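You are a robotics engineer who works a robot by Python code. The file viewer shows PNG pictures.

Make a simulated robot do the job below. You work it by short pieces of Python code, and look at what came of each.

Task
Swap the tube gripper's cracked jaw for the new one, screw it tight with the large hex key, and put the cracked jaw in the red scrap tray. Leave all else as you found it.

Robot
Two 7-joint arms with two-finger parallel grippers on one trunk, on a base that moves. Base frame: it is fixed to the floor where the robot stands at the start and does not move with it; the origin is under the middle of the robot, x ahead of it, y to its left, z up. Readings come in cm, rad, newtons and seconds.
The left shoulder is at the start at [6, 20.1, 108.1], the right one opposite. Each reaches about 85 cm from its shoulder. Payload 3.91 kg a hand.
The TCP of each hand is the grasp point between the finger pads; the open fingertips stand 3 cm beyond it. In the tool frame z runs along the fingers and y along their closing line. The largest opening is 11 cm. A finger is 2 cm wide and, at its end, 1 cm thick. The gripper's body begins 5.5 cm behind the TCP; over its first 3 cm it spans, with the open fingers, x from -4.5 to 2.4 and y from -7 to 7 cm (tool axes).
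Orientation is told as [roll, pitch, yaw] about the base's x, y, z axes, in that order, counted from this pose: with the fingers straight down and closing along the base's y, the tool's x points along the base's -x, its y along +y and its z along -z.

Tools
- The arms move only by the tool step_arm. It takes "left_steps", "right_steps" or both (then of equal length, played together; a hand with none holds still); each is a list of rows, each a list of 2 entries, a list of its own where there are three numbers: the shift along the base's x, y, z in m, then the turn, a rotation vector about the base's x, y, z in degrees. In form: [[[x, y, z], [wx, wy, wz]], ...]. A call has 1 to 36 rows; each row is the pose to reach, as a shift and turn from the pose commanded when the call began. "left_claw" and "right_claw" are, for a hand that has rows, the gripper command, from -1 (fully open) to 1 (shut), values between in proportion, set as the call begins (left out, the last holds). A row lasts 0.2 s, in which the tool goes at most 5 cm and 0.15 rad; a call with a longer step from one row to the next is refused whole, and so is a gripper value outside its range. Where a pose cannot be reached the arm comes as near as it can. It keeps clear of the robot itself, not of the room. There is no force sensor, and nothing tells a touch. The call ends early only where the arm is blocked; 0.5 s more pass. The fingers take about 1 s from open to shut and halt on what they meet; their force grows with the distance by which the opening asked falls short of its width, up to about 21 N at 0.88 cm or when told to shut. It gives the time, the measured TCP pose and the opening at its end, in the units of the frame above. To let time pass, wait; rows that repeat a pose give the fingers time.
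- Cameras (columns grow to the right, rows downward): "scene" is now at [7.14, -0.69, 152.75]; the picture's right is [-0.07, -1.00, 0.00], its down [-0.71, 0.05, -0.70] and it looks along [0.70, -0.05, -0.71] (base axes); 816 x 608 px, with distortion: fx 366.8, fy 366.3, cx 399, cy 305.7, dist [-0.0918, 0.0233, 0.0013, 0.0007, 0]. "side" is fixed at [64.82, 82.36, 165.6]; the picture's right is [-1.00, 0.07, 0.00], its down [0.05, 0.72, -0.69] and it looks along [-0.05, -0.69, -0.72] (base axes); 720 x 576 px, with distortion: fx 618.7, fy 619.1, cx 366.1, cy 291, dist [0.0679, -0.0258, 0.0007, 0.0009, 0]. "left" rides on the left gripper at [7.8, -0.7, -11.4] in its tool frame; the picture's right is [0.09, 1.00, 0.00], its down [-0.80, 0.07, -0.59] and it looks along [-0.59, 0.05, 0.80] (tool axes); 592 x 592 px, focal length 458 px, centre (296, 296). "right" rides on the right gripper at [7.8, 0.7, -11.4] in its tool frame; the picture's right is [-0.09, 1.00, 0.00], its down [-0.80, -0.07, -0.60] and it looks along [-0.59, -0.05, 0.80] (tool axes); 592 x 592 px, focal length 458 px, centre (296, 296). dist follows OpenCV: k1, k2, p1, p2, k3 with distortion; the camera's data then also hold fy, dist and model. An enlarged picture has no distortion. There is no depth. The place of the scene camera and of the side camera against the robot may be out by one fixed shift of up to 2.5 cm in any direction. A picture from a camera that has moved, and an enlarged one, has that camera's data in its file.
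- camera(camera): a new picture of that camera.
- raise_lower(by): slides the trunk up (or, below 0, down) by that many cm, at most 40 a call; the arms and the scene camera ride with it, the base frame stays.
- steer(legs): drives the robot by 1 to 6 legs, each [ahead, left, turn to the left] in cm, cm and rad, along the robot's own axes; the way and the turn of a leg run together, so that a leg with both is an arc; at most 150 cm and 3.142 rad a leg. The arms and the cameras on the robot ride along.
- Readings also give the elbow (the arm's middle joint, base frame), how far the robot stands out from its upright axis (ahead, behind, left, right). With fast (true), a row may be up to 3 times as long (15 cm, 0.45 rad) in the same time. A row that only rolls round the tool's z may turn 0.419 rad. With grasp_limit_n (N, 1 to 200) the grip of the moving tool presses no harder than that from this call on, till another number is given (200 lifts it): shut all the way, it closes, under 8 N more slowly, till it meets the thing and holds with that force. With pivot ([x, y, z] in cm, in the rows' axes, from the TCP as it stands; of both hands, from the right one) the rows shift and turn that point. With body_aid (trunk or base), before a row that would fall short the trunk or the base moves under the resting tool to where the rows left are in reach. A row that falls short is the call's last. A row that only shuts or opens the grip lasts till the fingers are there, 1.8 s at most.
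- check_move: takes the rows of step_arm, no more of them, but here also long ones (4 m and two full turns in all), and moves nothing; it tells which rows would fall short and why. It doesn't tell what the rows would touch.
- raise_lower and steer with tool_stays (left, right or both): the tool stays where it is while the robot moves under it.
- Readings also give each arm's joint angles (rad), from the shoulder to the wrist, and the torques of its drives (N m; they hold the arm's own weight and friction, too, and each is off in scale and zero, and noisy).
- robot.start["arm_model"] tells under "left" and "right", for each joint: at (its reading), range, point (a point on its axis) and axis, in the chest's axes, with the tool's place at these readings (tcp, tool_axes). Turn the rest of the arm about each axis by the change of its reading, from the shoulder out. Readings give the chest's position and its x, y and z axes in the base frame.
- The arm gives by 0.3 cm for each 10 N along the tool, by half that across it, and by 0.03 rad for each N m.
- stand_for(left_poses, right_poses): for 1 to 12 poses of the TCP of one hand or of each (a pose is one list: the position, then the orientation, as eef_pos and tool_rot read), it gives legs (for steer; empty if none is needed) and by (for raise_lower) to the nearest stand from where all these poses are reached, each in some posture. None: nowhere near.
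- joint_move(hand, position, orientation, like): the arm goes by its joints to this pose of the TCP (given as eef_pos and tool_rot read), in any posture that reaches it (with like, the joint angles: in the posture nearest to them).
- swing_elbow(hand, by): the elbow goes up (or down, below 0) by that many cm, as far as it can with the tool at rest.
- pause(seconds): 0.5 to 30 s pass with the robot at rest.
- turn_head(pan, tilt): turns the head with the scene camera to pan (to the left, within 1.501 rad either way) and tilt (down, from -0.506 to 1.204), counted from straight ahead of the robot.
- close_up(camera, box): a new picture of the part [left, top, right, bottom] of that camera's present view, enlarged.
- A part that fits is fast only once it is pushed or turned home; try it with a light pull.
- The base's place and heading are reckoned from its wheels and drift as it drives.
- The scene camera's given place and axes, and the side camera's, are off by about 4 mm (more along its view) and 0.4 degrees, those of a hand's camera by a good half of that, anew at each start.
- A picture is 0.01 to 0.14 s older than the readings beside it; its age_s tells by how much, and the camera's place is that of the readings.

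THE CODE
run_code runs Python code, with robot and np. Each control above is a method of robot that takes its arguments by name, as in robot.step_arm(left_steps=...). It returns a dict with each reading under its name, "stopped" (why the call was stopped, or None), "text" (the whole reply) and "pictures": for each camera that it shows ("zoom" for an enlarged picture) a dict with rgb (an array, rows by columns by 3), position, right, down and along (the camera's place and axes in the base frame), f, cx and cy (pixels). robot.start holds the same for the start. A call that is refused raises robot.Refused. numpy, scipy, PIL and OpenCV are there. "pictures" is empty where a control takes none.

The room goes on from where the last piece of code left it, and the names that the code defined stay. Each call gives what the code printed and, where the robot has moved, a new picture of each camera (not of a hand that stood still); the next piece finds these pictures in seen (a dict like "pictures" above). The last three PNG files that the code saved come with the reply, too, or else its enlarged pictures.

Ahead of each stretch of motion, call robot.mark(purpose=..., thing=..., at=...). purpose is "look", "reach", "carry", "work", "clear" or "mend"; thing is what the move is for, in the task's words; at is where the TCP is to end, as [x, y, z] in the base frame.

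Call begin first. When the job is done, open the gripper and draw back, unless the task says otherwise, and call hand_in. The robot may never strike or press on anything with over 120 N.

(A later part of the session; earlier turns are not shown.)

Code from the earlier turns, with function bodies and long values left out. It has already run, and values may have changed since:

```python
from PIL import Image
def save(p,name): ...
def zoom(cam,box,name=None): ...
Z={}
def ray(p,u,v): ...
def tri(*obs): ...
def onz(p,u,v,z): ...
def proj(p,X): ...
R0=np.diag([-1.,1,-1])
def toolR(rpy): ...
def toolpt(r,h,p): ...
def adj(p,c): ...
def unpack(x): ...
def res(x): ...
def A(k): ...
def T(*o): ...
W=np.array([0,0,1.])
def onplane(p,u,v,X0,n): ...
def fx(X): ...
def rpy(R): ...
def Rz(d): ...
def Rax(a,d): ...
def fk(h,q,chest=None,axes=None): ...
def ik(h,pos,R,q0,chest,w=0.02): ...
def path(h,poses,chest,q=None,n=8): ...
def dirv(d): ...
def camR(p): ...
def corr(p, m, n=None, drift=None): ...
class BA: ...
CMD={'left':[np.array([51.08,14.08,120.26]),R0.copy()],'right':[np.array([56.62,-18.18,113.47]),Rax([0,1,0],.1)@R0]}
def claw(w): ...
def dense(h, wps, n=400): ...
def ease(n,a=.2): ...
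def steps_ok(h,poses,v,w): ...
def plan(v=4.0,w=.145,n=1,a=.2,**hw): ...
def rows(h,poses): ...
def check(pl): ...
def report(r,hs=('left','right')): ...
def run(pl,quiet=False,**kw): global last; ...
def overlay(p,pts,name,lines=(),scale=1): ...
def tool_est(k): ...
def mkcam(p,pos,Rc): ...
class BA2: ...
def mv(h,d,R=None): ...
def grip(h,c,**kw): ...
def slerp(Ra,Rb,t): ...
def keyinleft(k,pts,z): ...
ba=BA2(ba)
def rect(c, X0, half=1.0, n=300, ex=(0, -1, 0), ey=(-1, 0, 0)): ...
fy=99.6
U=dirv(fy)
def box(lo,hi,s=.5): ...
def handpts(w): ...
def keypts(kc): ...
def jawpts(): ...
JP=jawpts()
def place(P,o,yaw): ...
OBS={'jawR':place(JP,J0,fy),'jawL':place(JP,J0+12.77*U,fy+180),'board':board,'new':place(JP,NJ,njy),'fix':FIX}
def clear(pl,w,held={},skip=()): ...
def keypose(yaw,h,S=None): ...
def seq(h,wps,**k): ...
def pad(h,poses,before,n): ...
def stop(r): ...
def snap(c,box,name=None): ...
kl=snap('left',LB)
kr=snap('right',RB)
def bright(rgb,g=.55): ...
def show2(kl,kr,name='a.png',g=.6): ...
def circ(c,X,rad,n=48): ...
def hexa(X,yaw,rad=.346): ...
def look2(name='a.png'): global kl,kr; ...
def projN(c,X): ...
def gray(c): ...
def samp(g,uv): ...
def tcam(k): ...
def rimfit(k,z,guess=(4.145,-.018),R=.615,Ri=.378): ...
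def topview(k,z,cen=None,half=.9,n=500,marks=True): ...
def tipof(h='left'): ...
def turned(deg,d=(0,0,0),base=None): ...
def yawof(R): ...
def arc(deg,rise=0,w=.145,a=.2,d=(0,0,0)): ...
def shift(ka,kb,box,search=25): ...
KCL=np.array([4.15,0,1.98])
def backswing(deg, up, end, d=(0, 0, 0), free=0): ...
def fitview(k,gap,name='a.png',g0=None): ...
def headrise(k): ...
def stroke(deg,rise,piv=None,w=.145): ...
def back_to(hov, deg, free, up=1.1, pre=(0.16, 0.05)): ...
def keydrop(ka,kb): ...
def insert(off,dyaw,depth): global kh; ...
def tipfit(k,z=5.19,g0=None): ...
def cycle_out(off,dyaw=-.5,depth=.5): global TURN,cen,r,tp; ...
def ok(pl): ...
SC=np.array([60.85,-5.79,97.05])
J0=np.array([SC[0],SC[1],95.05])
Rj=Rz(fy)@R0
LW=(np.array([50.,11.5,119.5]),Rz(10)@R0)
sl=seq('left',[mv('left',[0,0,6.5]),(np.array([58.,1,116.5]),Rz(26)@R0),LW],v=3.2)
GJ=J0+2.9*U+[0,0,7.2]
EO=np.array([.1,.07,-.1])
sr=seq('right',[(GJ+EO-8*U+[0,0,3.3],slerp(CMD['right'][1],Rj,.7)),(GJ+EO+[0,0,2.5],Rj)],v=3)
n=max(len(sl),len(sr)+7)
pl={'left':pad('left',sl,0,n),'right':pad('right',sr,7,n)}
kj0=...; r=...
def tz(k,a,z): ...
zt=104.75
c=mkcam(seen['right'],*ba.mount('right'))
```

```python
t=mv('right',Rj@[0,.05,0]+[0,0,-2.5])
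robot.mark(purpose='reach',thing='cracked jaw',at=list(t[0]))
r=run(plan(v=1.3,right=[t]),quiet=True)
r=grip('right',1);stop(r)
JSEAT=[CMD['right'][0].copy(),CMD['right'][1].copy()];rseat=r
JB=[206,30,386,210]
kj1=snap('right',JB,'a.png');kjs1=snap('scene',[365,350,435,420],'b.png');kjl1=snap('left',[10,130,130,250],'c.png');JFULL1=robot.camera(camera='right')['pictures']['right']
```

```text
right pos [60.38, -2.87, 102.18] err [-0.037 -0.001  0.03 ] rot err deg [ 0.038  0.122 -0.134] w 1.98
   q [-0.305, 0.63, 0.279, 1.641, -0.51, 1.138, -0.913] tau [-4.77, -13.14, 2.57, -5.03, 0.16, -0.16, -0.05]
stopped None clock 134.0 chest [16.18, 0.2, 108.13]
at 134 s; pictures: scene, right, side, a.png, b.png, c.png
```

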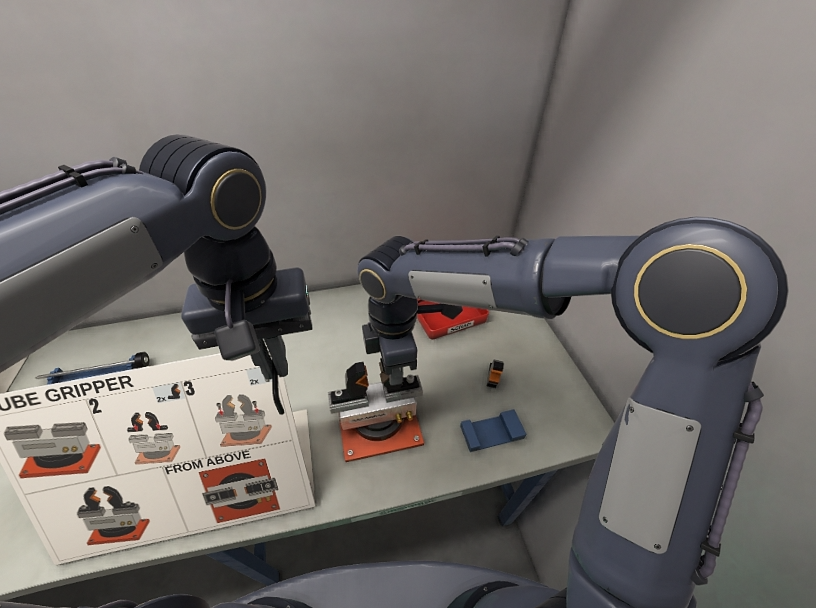

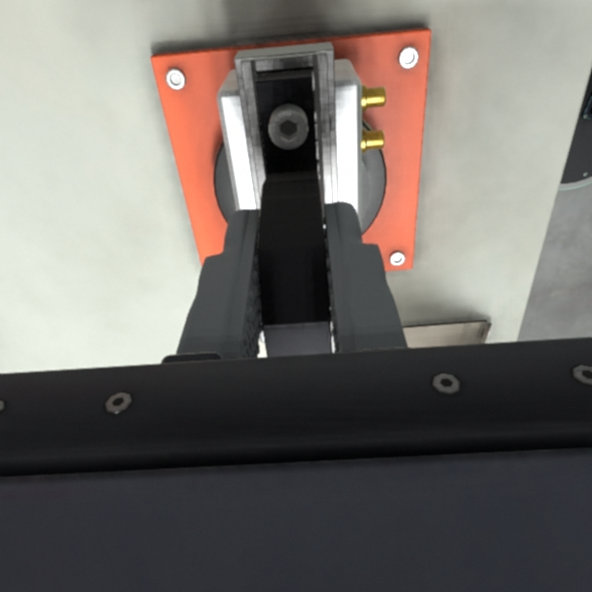

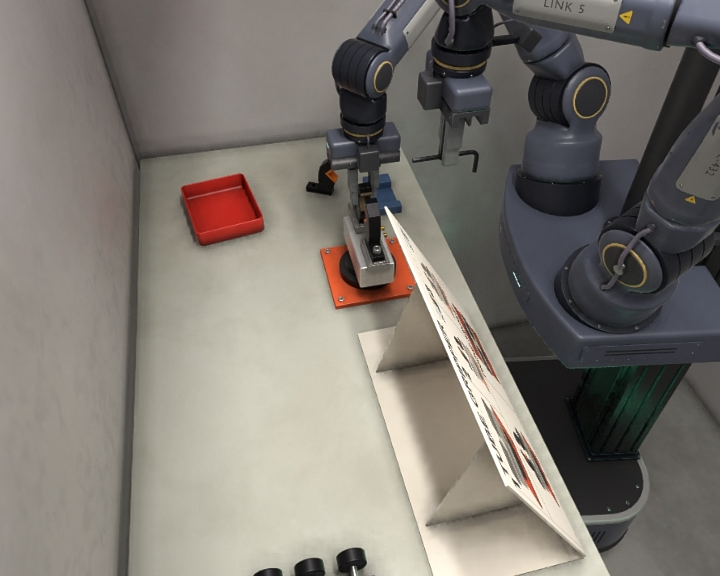

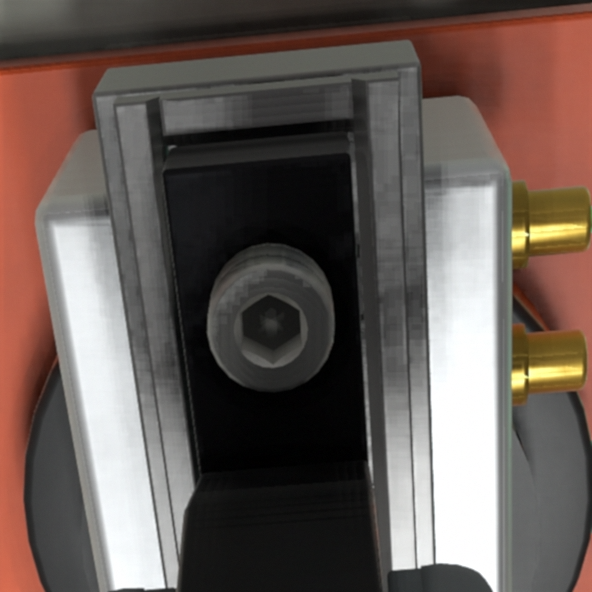

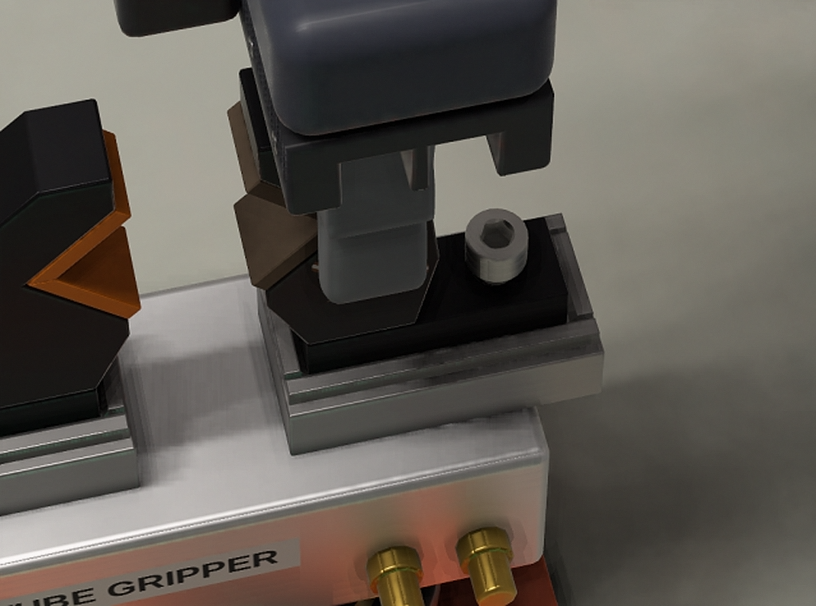

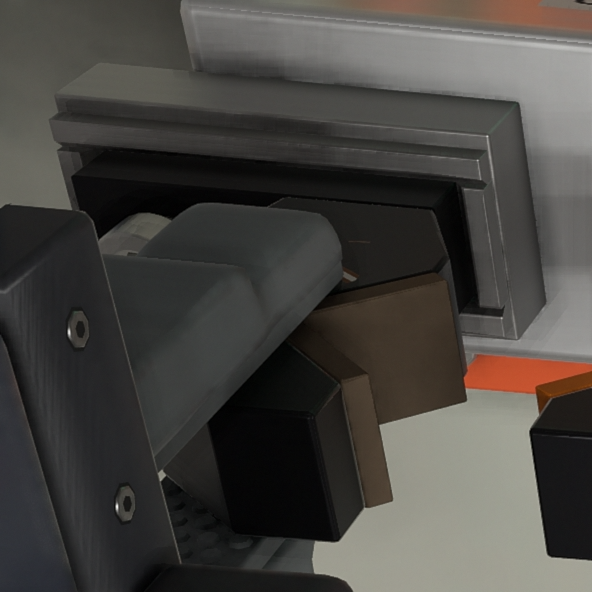

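```python
t=mv('right',[0,0,.9])
robot.mark(purpose='carry',thing='cracked jaw',at=list(t[0]))
r=run(plan(v=.3,right=[t]));stop(r);rup=r
kj2=snap('right',JB,'a.png');kjs2=snap('scene',[365,350,435,420],'b.png')
```

```text
right pos [60.31, -2.91, 103.18] err [-0.107 -0.041  0.13 ] rot err deg [ 0.038  0.122 -0.134] w 2.0
   q [-0.309, 0.618, 0.284, 1.627, -0.501, 1.164, -0.92] tau [-5.06, -14.19, 3.1, -6.47, 0.19, 0.05, -0.13]
stopped None clock 135.2 chest [16.19, 0.21, 108.13]
at 135 s; pictures: scene, right, side, a.png, b.png
```

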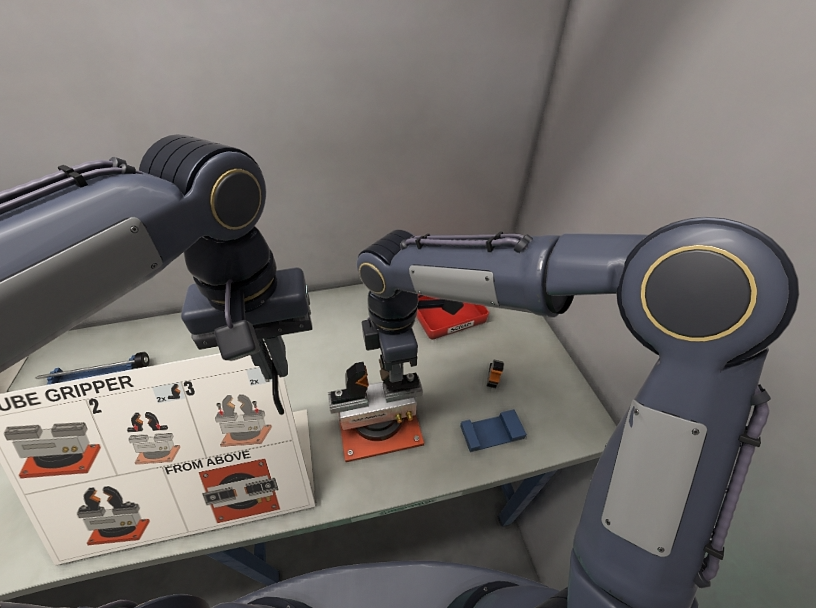

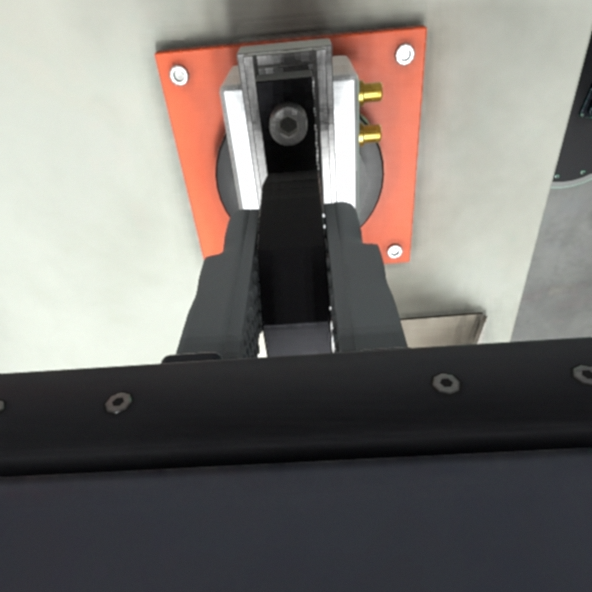

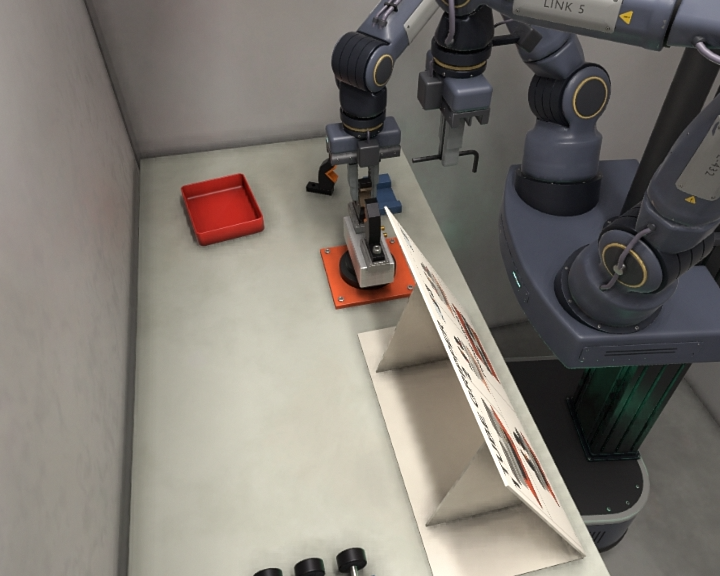

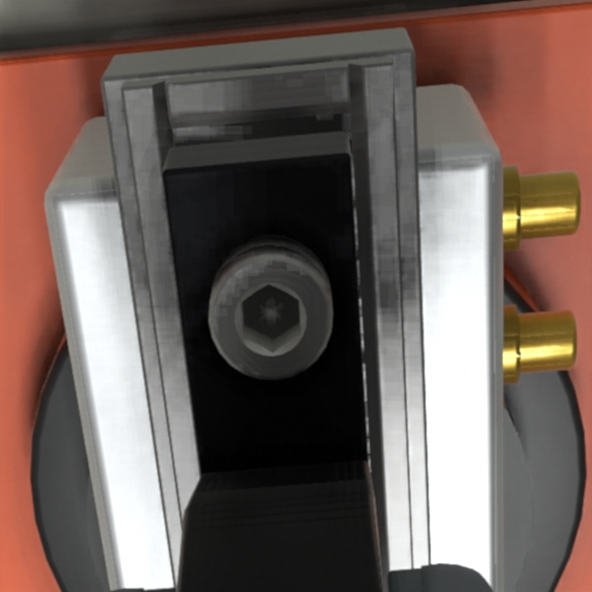

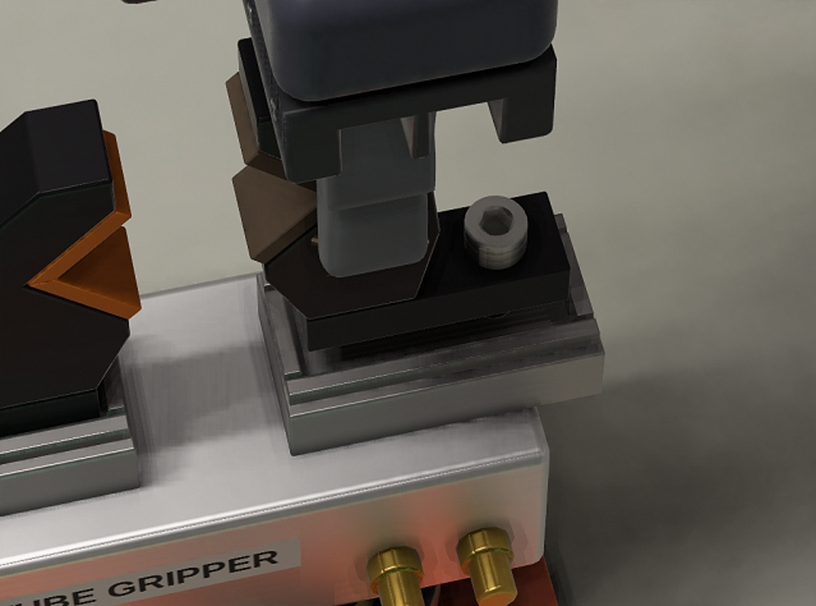

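```python
OBS.pop('jawR')
OBS['slide']=place(box([-1.95,-1.8,-1.6],[4.85,1.8,.4],.3),J0,fy)
OBS['plate']=place(box([-1.2,-7.5,-10],[14,7.5,-9.2],.5),J0,fy)
tq=[np.array(p) for p in [(79.2,-12.3),(91,-8.6),(96.4,-23.4),(84.6,-27.1)]]
OBS['tray']=np.array([np.r_[tq[i]+a*(tq[(i+1)%4]-tq[i]),z] for i in range(4) for a in np.linspace(0,1,30) for z in (85.5,87,88.5)])
JH=np.c_[2.9-JP[:,0],JP[:,1],7.2-JP[:,2]]
JHs=np.vstack([JH,box([2.5,-.4,7.2],[3.3,.4,7.7],.2)])
OJ=np.array([70.0,-15.5,85.05]);dJ=np.r_[OJ[:2]-J0[:2],0]
P0=JSEAT[0]
wp=[(P0+[0,0,2.2],Rj),(P0+dJ*.45+[0,0,2.2],Rj),(P0+dJ*.95+[0,0,-3],Rj),(P0+dJ+[0,0,-7.5],Rj),(P0+dJ+[0,0,-9.6],Rj)]
pl=plan(v=2.6,a=.3,right=wp);print(len(pl['right']));clear(pl,{'left':.5,'right':2},{'left':keypts(KCL),'right':JHs})
if ok(pl):
    robot.mark(purpose='carry',thing='cracked jaw',at=list(wp[-1][0]))
    r=run(pl);stop(r)
    kj3=snap('right',JB,'a.png');k=snap('side',[290,170,370,250],'b.png');kd=k
```

```text
14
right-table [11.0, 11.6, 11.6, 11.6, 11.6, 11.2, 10.1, 8.5, 6.8, 5.0, 2.9, 1.4, 0.4, -0.2]
right-jawL [2.2, 2.2, 3.0, 5.0, 7.1, 8.9, 10.2, 11.0, 11.7, 11.9, 12.0, 11.7, 11.5, 11.4]
right-fix [2.7, 3.3, 3.3, 3.6, 3.8, 3.7, 4.2, 5.3, 5.9, 6.0, 6.2, 6.3, 6.3, 6.3]
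right-slide [0.6, 1.2, 1.2, 1.3, 1.8, 2.0, 3.2, 4.5, 5.3, 5.7, 5.9, 5.7, 4.9, 4.6]
every row is in reach
right pos [69.44, -12.58, 92.62] err [-0.127 -0.001  0.07 ] rot err deg [ 0.038  0.122 -0.134] w 2.0
   q [-0.045, 0.831, 0.211, 1.473, -0.599, 1.011, -1.176] tau [-6.17, -17.2, 3.02, -4.88, 0.06, -0.01, -0.03]
stopped None clock 138.3 chest [16.22, 0.17, 108.04]
at 138 s; pictures: scene, right, side, a.png, b.png
```

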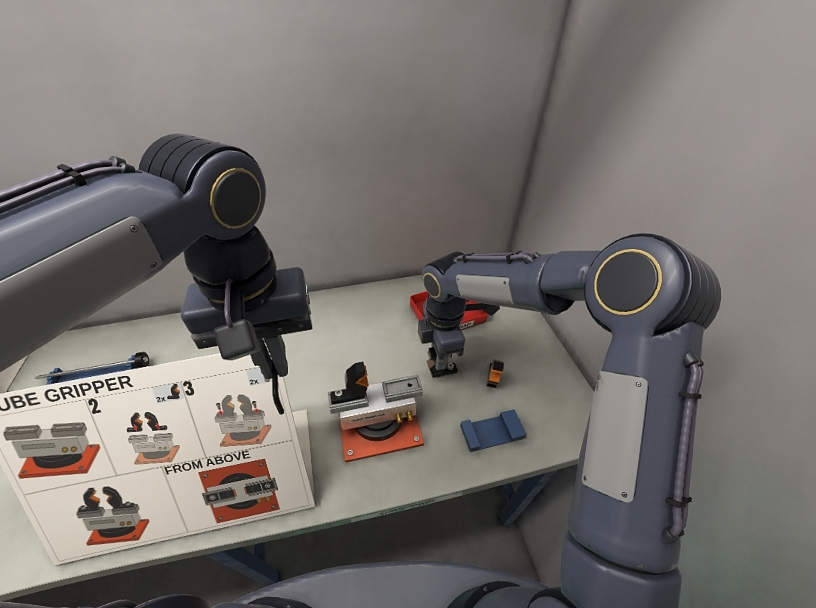

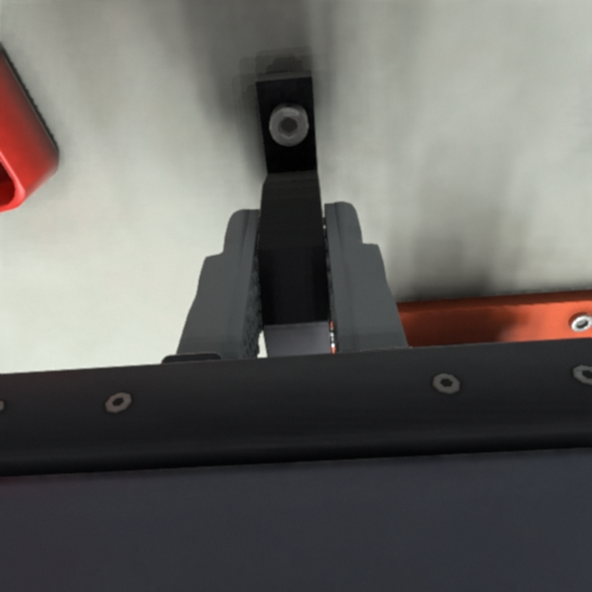

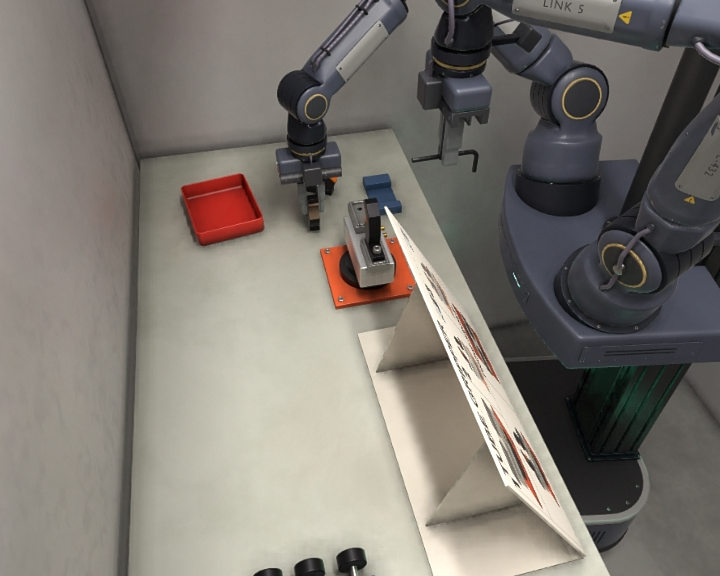

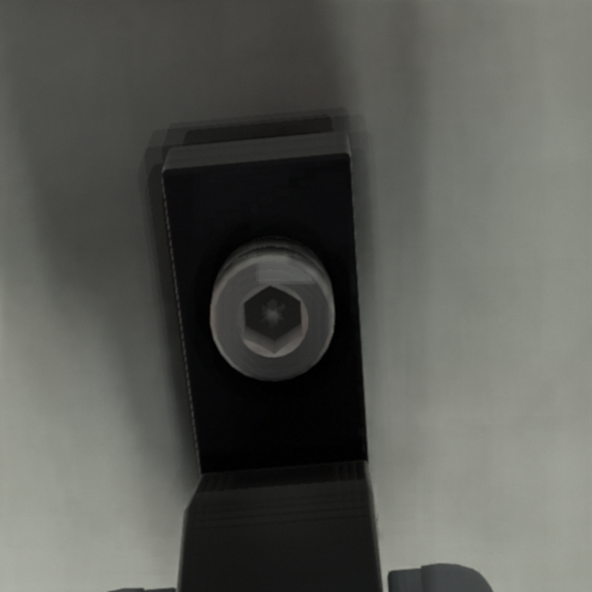

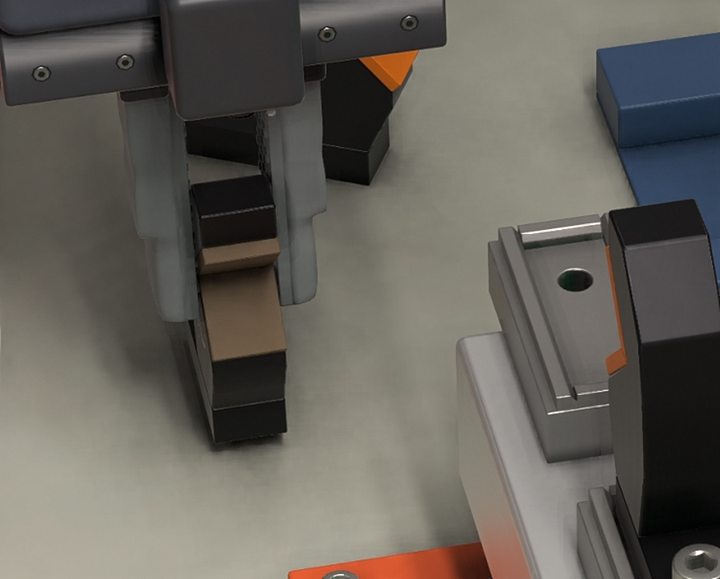

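```python
r=run(plan(v=.25,right=[mv('right',[0,0,-.5])]));stop(r)
kj4=snap('right',JB,'a.png');k=snap('side',[290,170,370,250],'b.png');k=snap('scene',[410,325,480,395],'c.png')
```

```text
right pos [69.47, -12.6, 92.12] err [-0.097 -0.021  0.07 ] rot err deg [ 0.038  0.122 -0.134] w 2.0
   q [-0.044, 0.84, 0.208, 1.478, -0.602, 0.998, -1.173] tau [-6.07, -17.03, 3.13, -5.06, 0.04, -0.08, -0.05]
stopped None clock 139.1 chest [16.21, 0.17, 108.04]
at 139 s; pictures: scene, right, side, a.png, b.png, c.png
```

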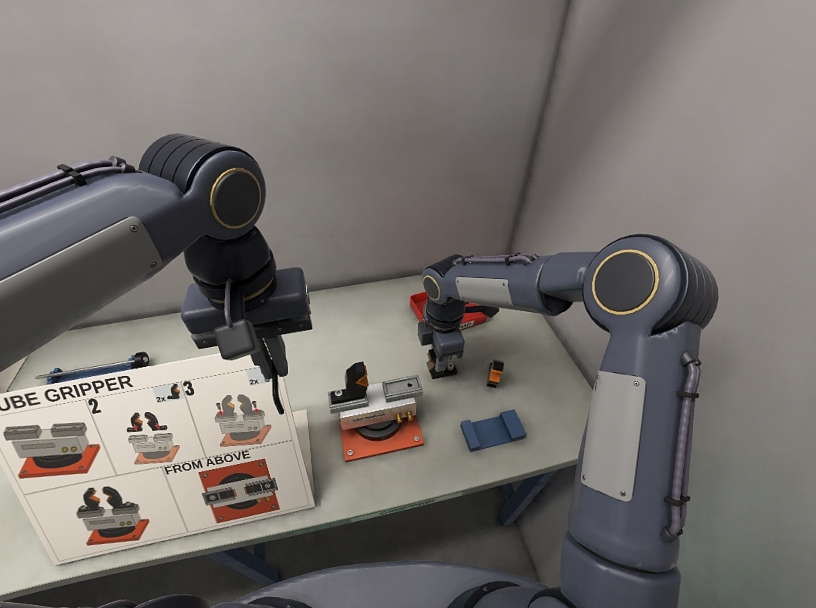

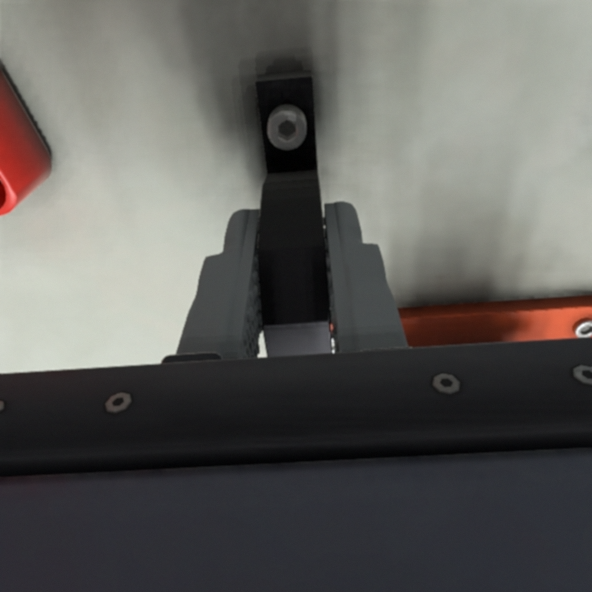

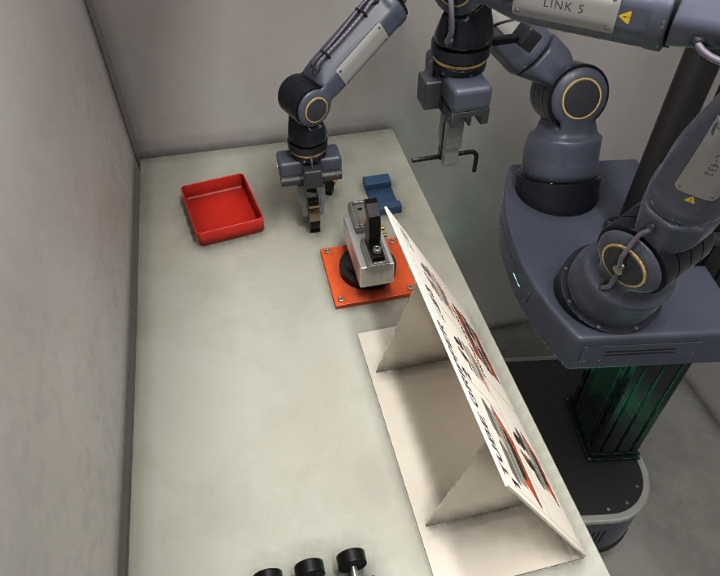

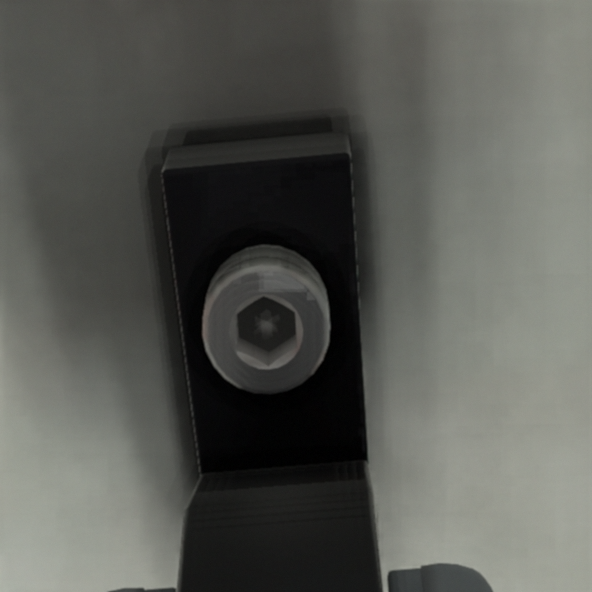

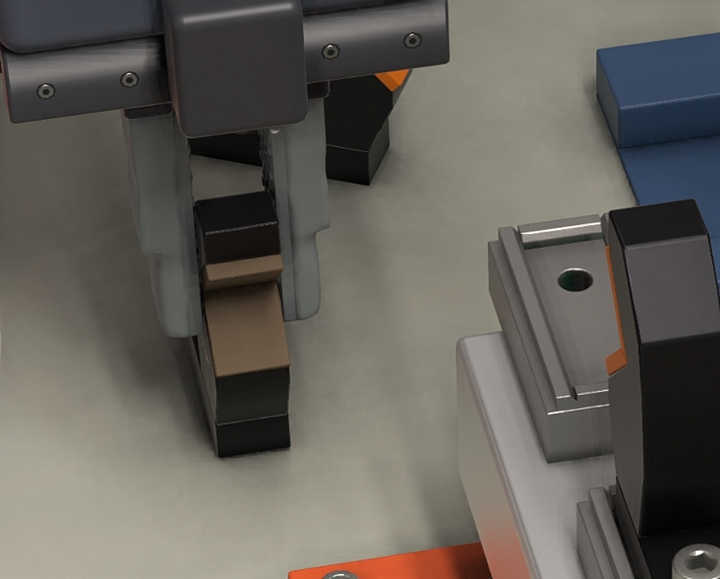

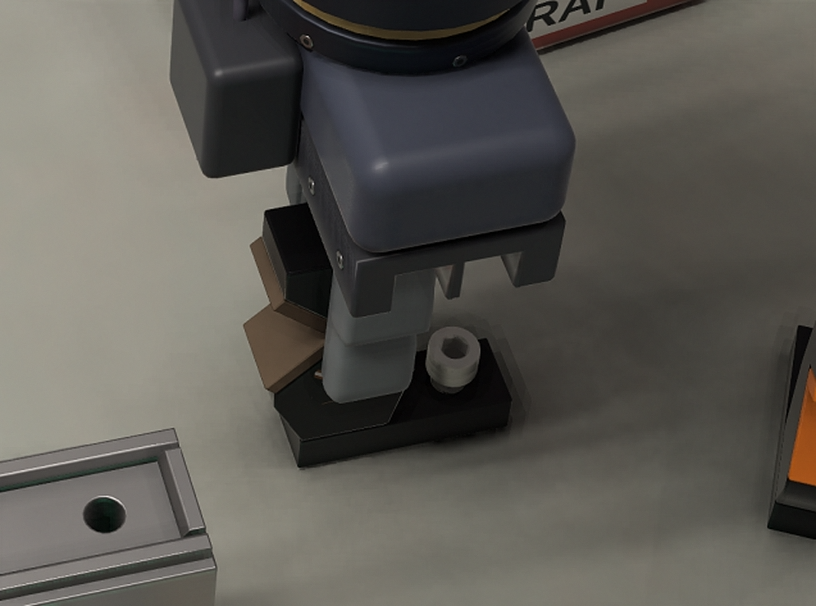

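```python
c=ba.cam('d2');zt=85.03
cs=[onz(c,*a,zt) for a in [(76,296),(221,320),(238,291)]]+[onz(c,*a,zt+1.2) for a in [(75,268),(91,240),(221,291),(119,260)]]
for x in cs: print(x)
print(onz(ba.cam('s10'),354,204,zt),onz(ba.cam('s10'),407,215,zt),onz(ba.cam('r1'),290,470,zt),onz(ba.cam('r1'),231,460,zt))
njy=np.degrees(np.arctan2(*(cs[1]-cs[0])[[1,0]]));print(njy)
NJ=ba.P['jF1']-4.24*dirv(njy)+1.0*dirv(njy+90);NJ[2]=85.05;print(NJ)
OBS['new']=place(JP,NJ,njy);OBS['old']=place(JP,OJ,fy)
robot.mark(purpose='clear',thing='cracked jaw',at=list(CMD['right'][0]))
t=mv('right',[0,0,-.05]);r=run({'right':[t]*4},right_claw=claw(4.0));OSET=[CMD['right'][0].copy(),CMD['right'][1].copy()]
Rn=Rz(njy)@R0;GN=np.r_[(NJ+2.9*dirv(njy))[:2]+EO[:2],OSET[0][2]]
wp=[mv('right',[0,0,5]),((CMD['right'][0]+GN)/2+[0,0,6.2],Rz((fy+njy)/2)@R0),(GN+[0,0,5.2],Rz(njy-3)@R0),(GN+[0,0,2.5],Rn)]
pl=plan(v=3,right=wp);print(len(pl['right']));clear(pl,{'left':.5,'right':4},{'left':keypts(KCL)})
kj5=snap('right',JB,'b.png')
if abs(r['right_width']-4)<.2 and ok(pl):
    robot.mark(purpose='reach',thing='new jaw',at=list(wp[-1][0]))
    r=run(pl);stop(r)
    kn0=snap('right',[196,40,396,240],'a.png')
```

```text
[ 71.082 -24.792  85.03 ]
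[ 65.859 -23.049  85.03 ]
[ 65.195 -24.724  85.03 ]
[ 71.038 -24.86   86.23 ]
[ 70.458 -26.511  86.23 ]
[ 65.81  -23.172  86.23 ]
[ 69.448 -25.24   86.23 ]
[ 65.843 -22.913  85.03 ] [ 65.238 -24.815  85.03 ] [ 65.871 -22.931  85.03 ] [ 65.288 -24.78   85.03 ]
161.53894540952592
[ 69.539 -25.211  85.05 ]
right pos [69.45, -12.59, 92.08] err [-0.117 -0.011  0.08 ] rot err deg [ 0.094  0.132 -0.134] w 3.97
   q [-0.044, 0.841, 0.208, 1.477, -0.602, 0.998, -1.173] tau [-5.49, -15.29, 2.63, -4.29, 0.13, 0.01, -0.11]
stopped None clock 140.4 chest [16.19, 0.18, 108.05]
12
right-new [8.5, 8.7, 8.2, 6.8, 5.0, 3.3, 2.1, 1.7, 1.5, 1.3, 0.9, 0.9]
right-old [0.9, 1.0, 1.3, 1.6, 2.4, 3.4, 4.2, 5.4, 6.9, 7.8, 7.5, 6.9]
every row is in reach
right pos [66.77, -24.21, 94.57] err [-0.118  0.013  0.07 ] rot err deg [ 0.218  0.289 -0.194] w 3.97
   q [0.321, 0.67, 0.417, 1.593, -0.707, 1.056, -2.398] tau [-5.02, -14.74, 3.5, -4.31, 0.13, -0.02, -0.05]
stopped None clock 143.6 chest [16.17, 0.14, 108.04]
at 144 s; pictures: scene, right, side, b.png, a.png
```

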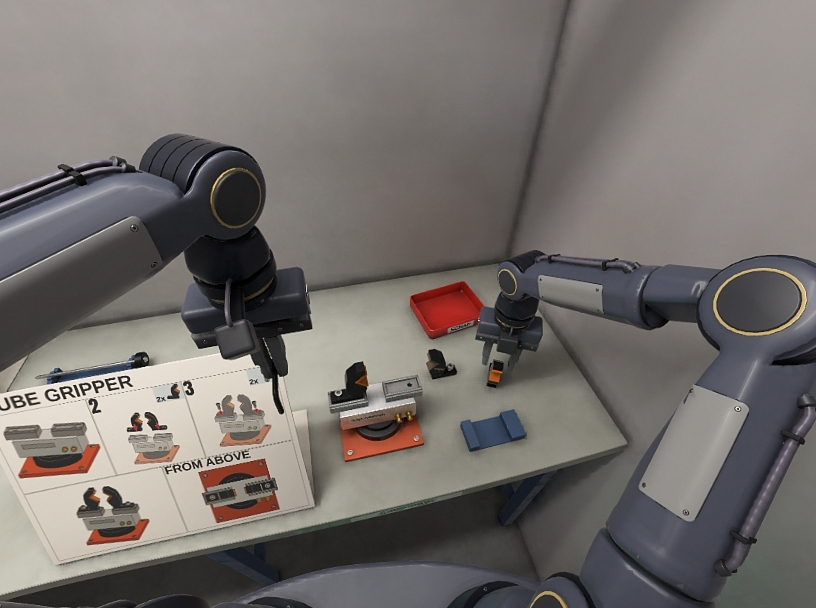

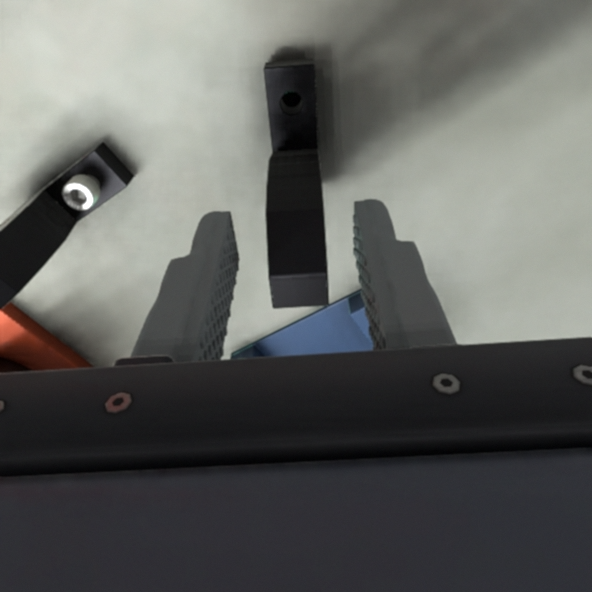

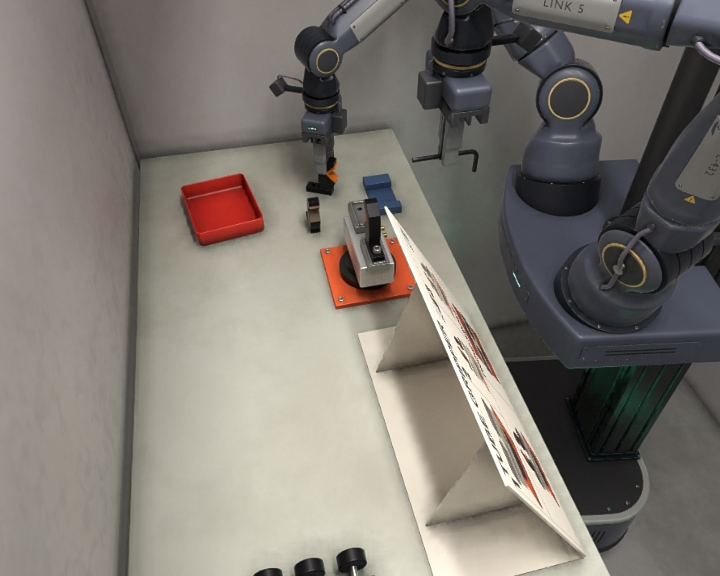

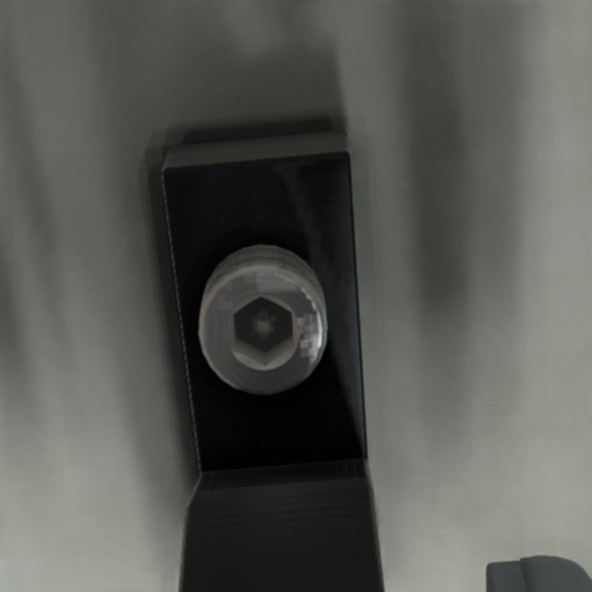

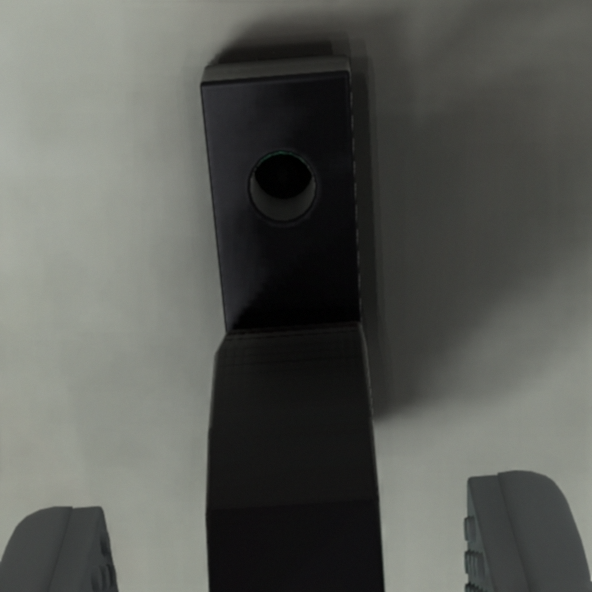

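```python
for a in [(201,83),(351,70),(226,331),(360,322),(283,187)]: print('foot',tz(kn0,a,8.5))
for a in [(206,512),(378,499)]: print('back',tz(kn0,a,2.7))
print('old in hand',[tz(kj2,a,6.0) for a in [(163,169),(351,153),(201,472),(367,461)]])
```

```text
foot [ 4.262 -0.84   8.5  ]
foot [4.248 1.147 8.5  ]
foot [ 0.944 -0.896  8.5  ]
foot [0.908 1.072 8.5  ]
foot [2.87  0.121 8.5  ]
back [ 0.888 -0.885  2.7  ]
back [0.882 1.054 2.7  ]
old in hand [array([ 4.296, -0.985,  6.   ]), array([4.281, 1.004, 6.   ]), array([ 0.96 , -0.994,  6.   ]), array([0.926, 0.978, 6.   ])]
at 144 s; pictures: none, as the robot has not moved
```

```python
t=mv('right',Rn@[-.025,.07,0]+[0,0,-2.5],Rz(njy-.85)@R0)
robot.mark(purpose='reach',thing='new jaw',at=list(t[0]))
r=run(plan(v=1.3,right=[t]),quiet=True)
r=grip('right',1);stop(r)
kn1=snap('right',JB,'a.png')
```

```text
right pos [66.79, -24.2, 92.2] err [-0.052  0.081  0.2  ] rot err deg [ 0.162 -0.057  0.026] w 2.02
   q [0.326, 0.709, 0.393, 1.613, -0.74, 0.991, -2.37] tau [-5.18, -14.56, 3.18, -4.06, 0.09, -0.02, -0.07]
stopped None clock 145.6 chest [16.17, 0.14, 108.04]
at 146 s; pictures: scene, right, side, a.png
```

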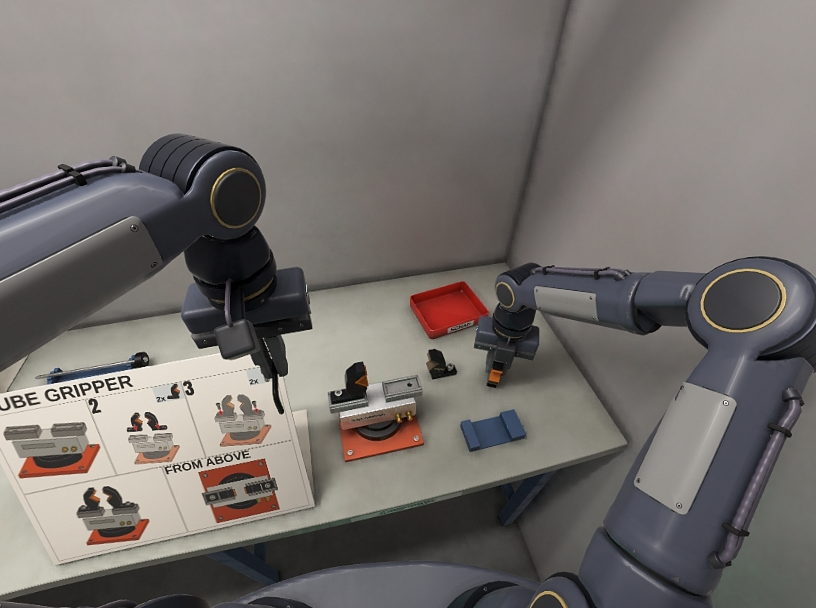

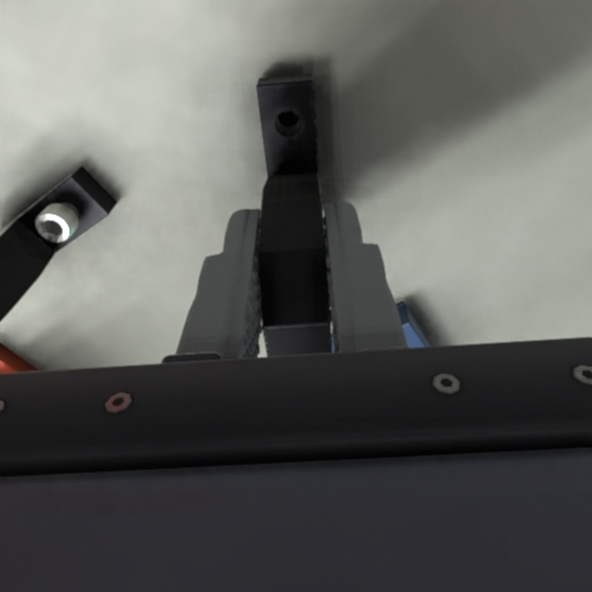

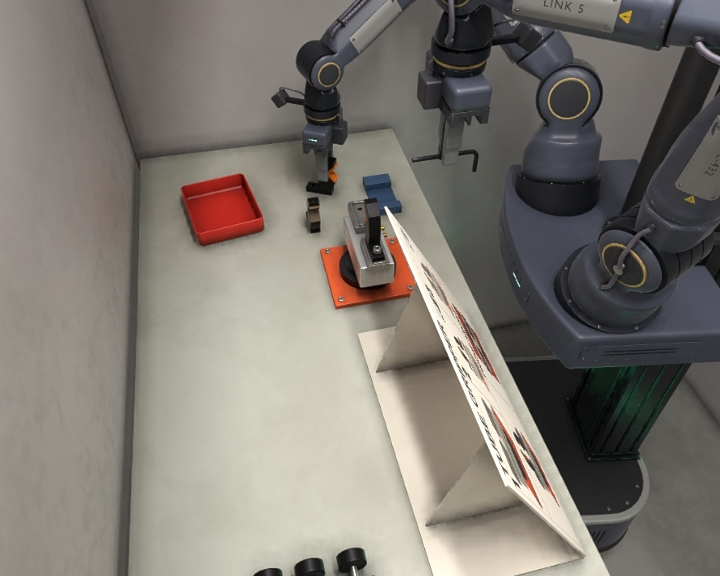

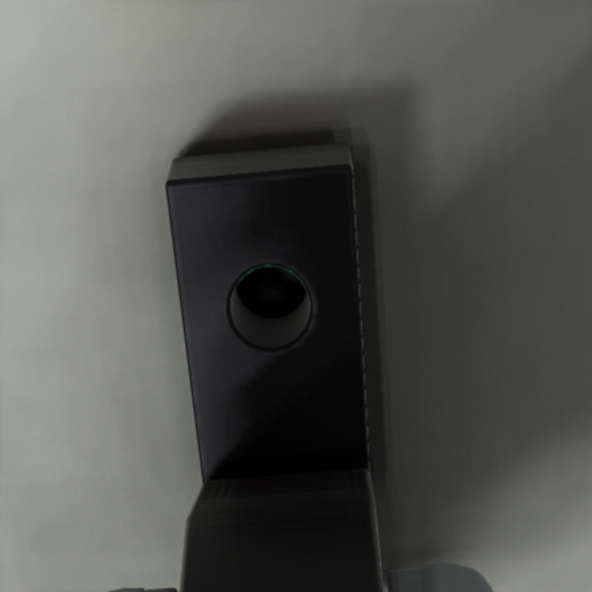

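```python
print([tz(kn1,a,6.0) for a in [(166,182),(353,165),(204,481),(369,469),(271,307)]])
PS=JSEAT[0]+Rj@[.12,-.02,0];p0,Ra=CMD['right']
wp=[(p0+[0,0,3],Ra),(p0*.7+PS*.3+[0,0,7.5],slerp(Ra,Rj,.45)),(p0*.15+PS*.85+[0,0,4.2],slerp(Ra,Rj,.95)),(PS+[0,0,2],Rj),(PS+[0,0,.9],Rj)]
OBS.pop('new')
pl=plan(v=3,a=.3,right=wp);print(len(pl['right']));clear(pl,{'left':.5,'right':2},{'left':keypts(KCL),'right':JH})
if ok(pl):
    robot.mark(purpose='carry',thing='new jaw',at=list(PS))
    r=run(pl);stop(r)
    kn2=snap('right',JB);kns2=snap('scene',[365,350,435,420],'b.png');knl2=snap('left',[10,130,130,250],'c.png')
    Image.fromarray(np.hstack([bright(Z[kj2]['rgb'],.7),bright(Z[kn2]['rgb'],.7)])).save('a.png')
```

```text
[array([ 4.167, -0.971,  6.   ]), array([4.163, 1.017, 6.   ]), array([ 0.846, -0.972,  6.   ]), array([0.826, 0.995, 6.   ]), array([2.787, 0.016, 6.   ])]
14
right-table [0.7, 2.4, 4.3, 6.4, 8.3, 9.8, 10.7, 11.4, 12.0, 12.4, 12.6, 12.4, 11.8, 10.8]
right-jawL [20.1, 20.1, 20.0, 19.3, 18.1, 16.9, 15.5, 13.6, 11.6, 8.8, 6.0, 3.3, 2.3, 2.3]
right-fix [12.7, 13.4, 14.4, 14.7, 13.0, 11.3, 9.4, 7.5, 5.6, 4.3, 4.2, 4.0, 3.4, 2.5]
right-slide [11.1, 11.6, 12.5, 13.1, 11.6, 9.6, 7.9, 5.8, 3.5, 2.0, 2.2, 2.0, 1.4, 0.4]
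every row is in reach
right pos [60.26, -3.04, 103.32] err [-0.197 -0.056  0.27 ] rot err deg [-0.067  0.395 -0.077] w 2.02
   q [-0.283, 0.621, 0.319, 1.62, -0.518, 1.185, -0.909] tau [-4.57, -14.41, 3.25, -5.77, 0.14, -0.03, -0.13]
stopped None clock 149.5 chest [16.18, 0.2, 108.04]
at 150 s; pictures: scene, right, side, b.png, c.png, a.png
```

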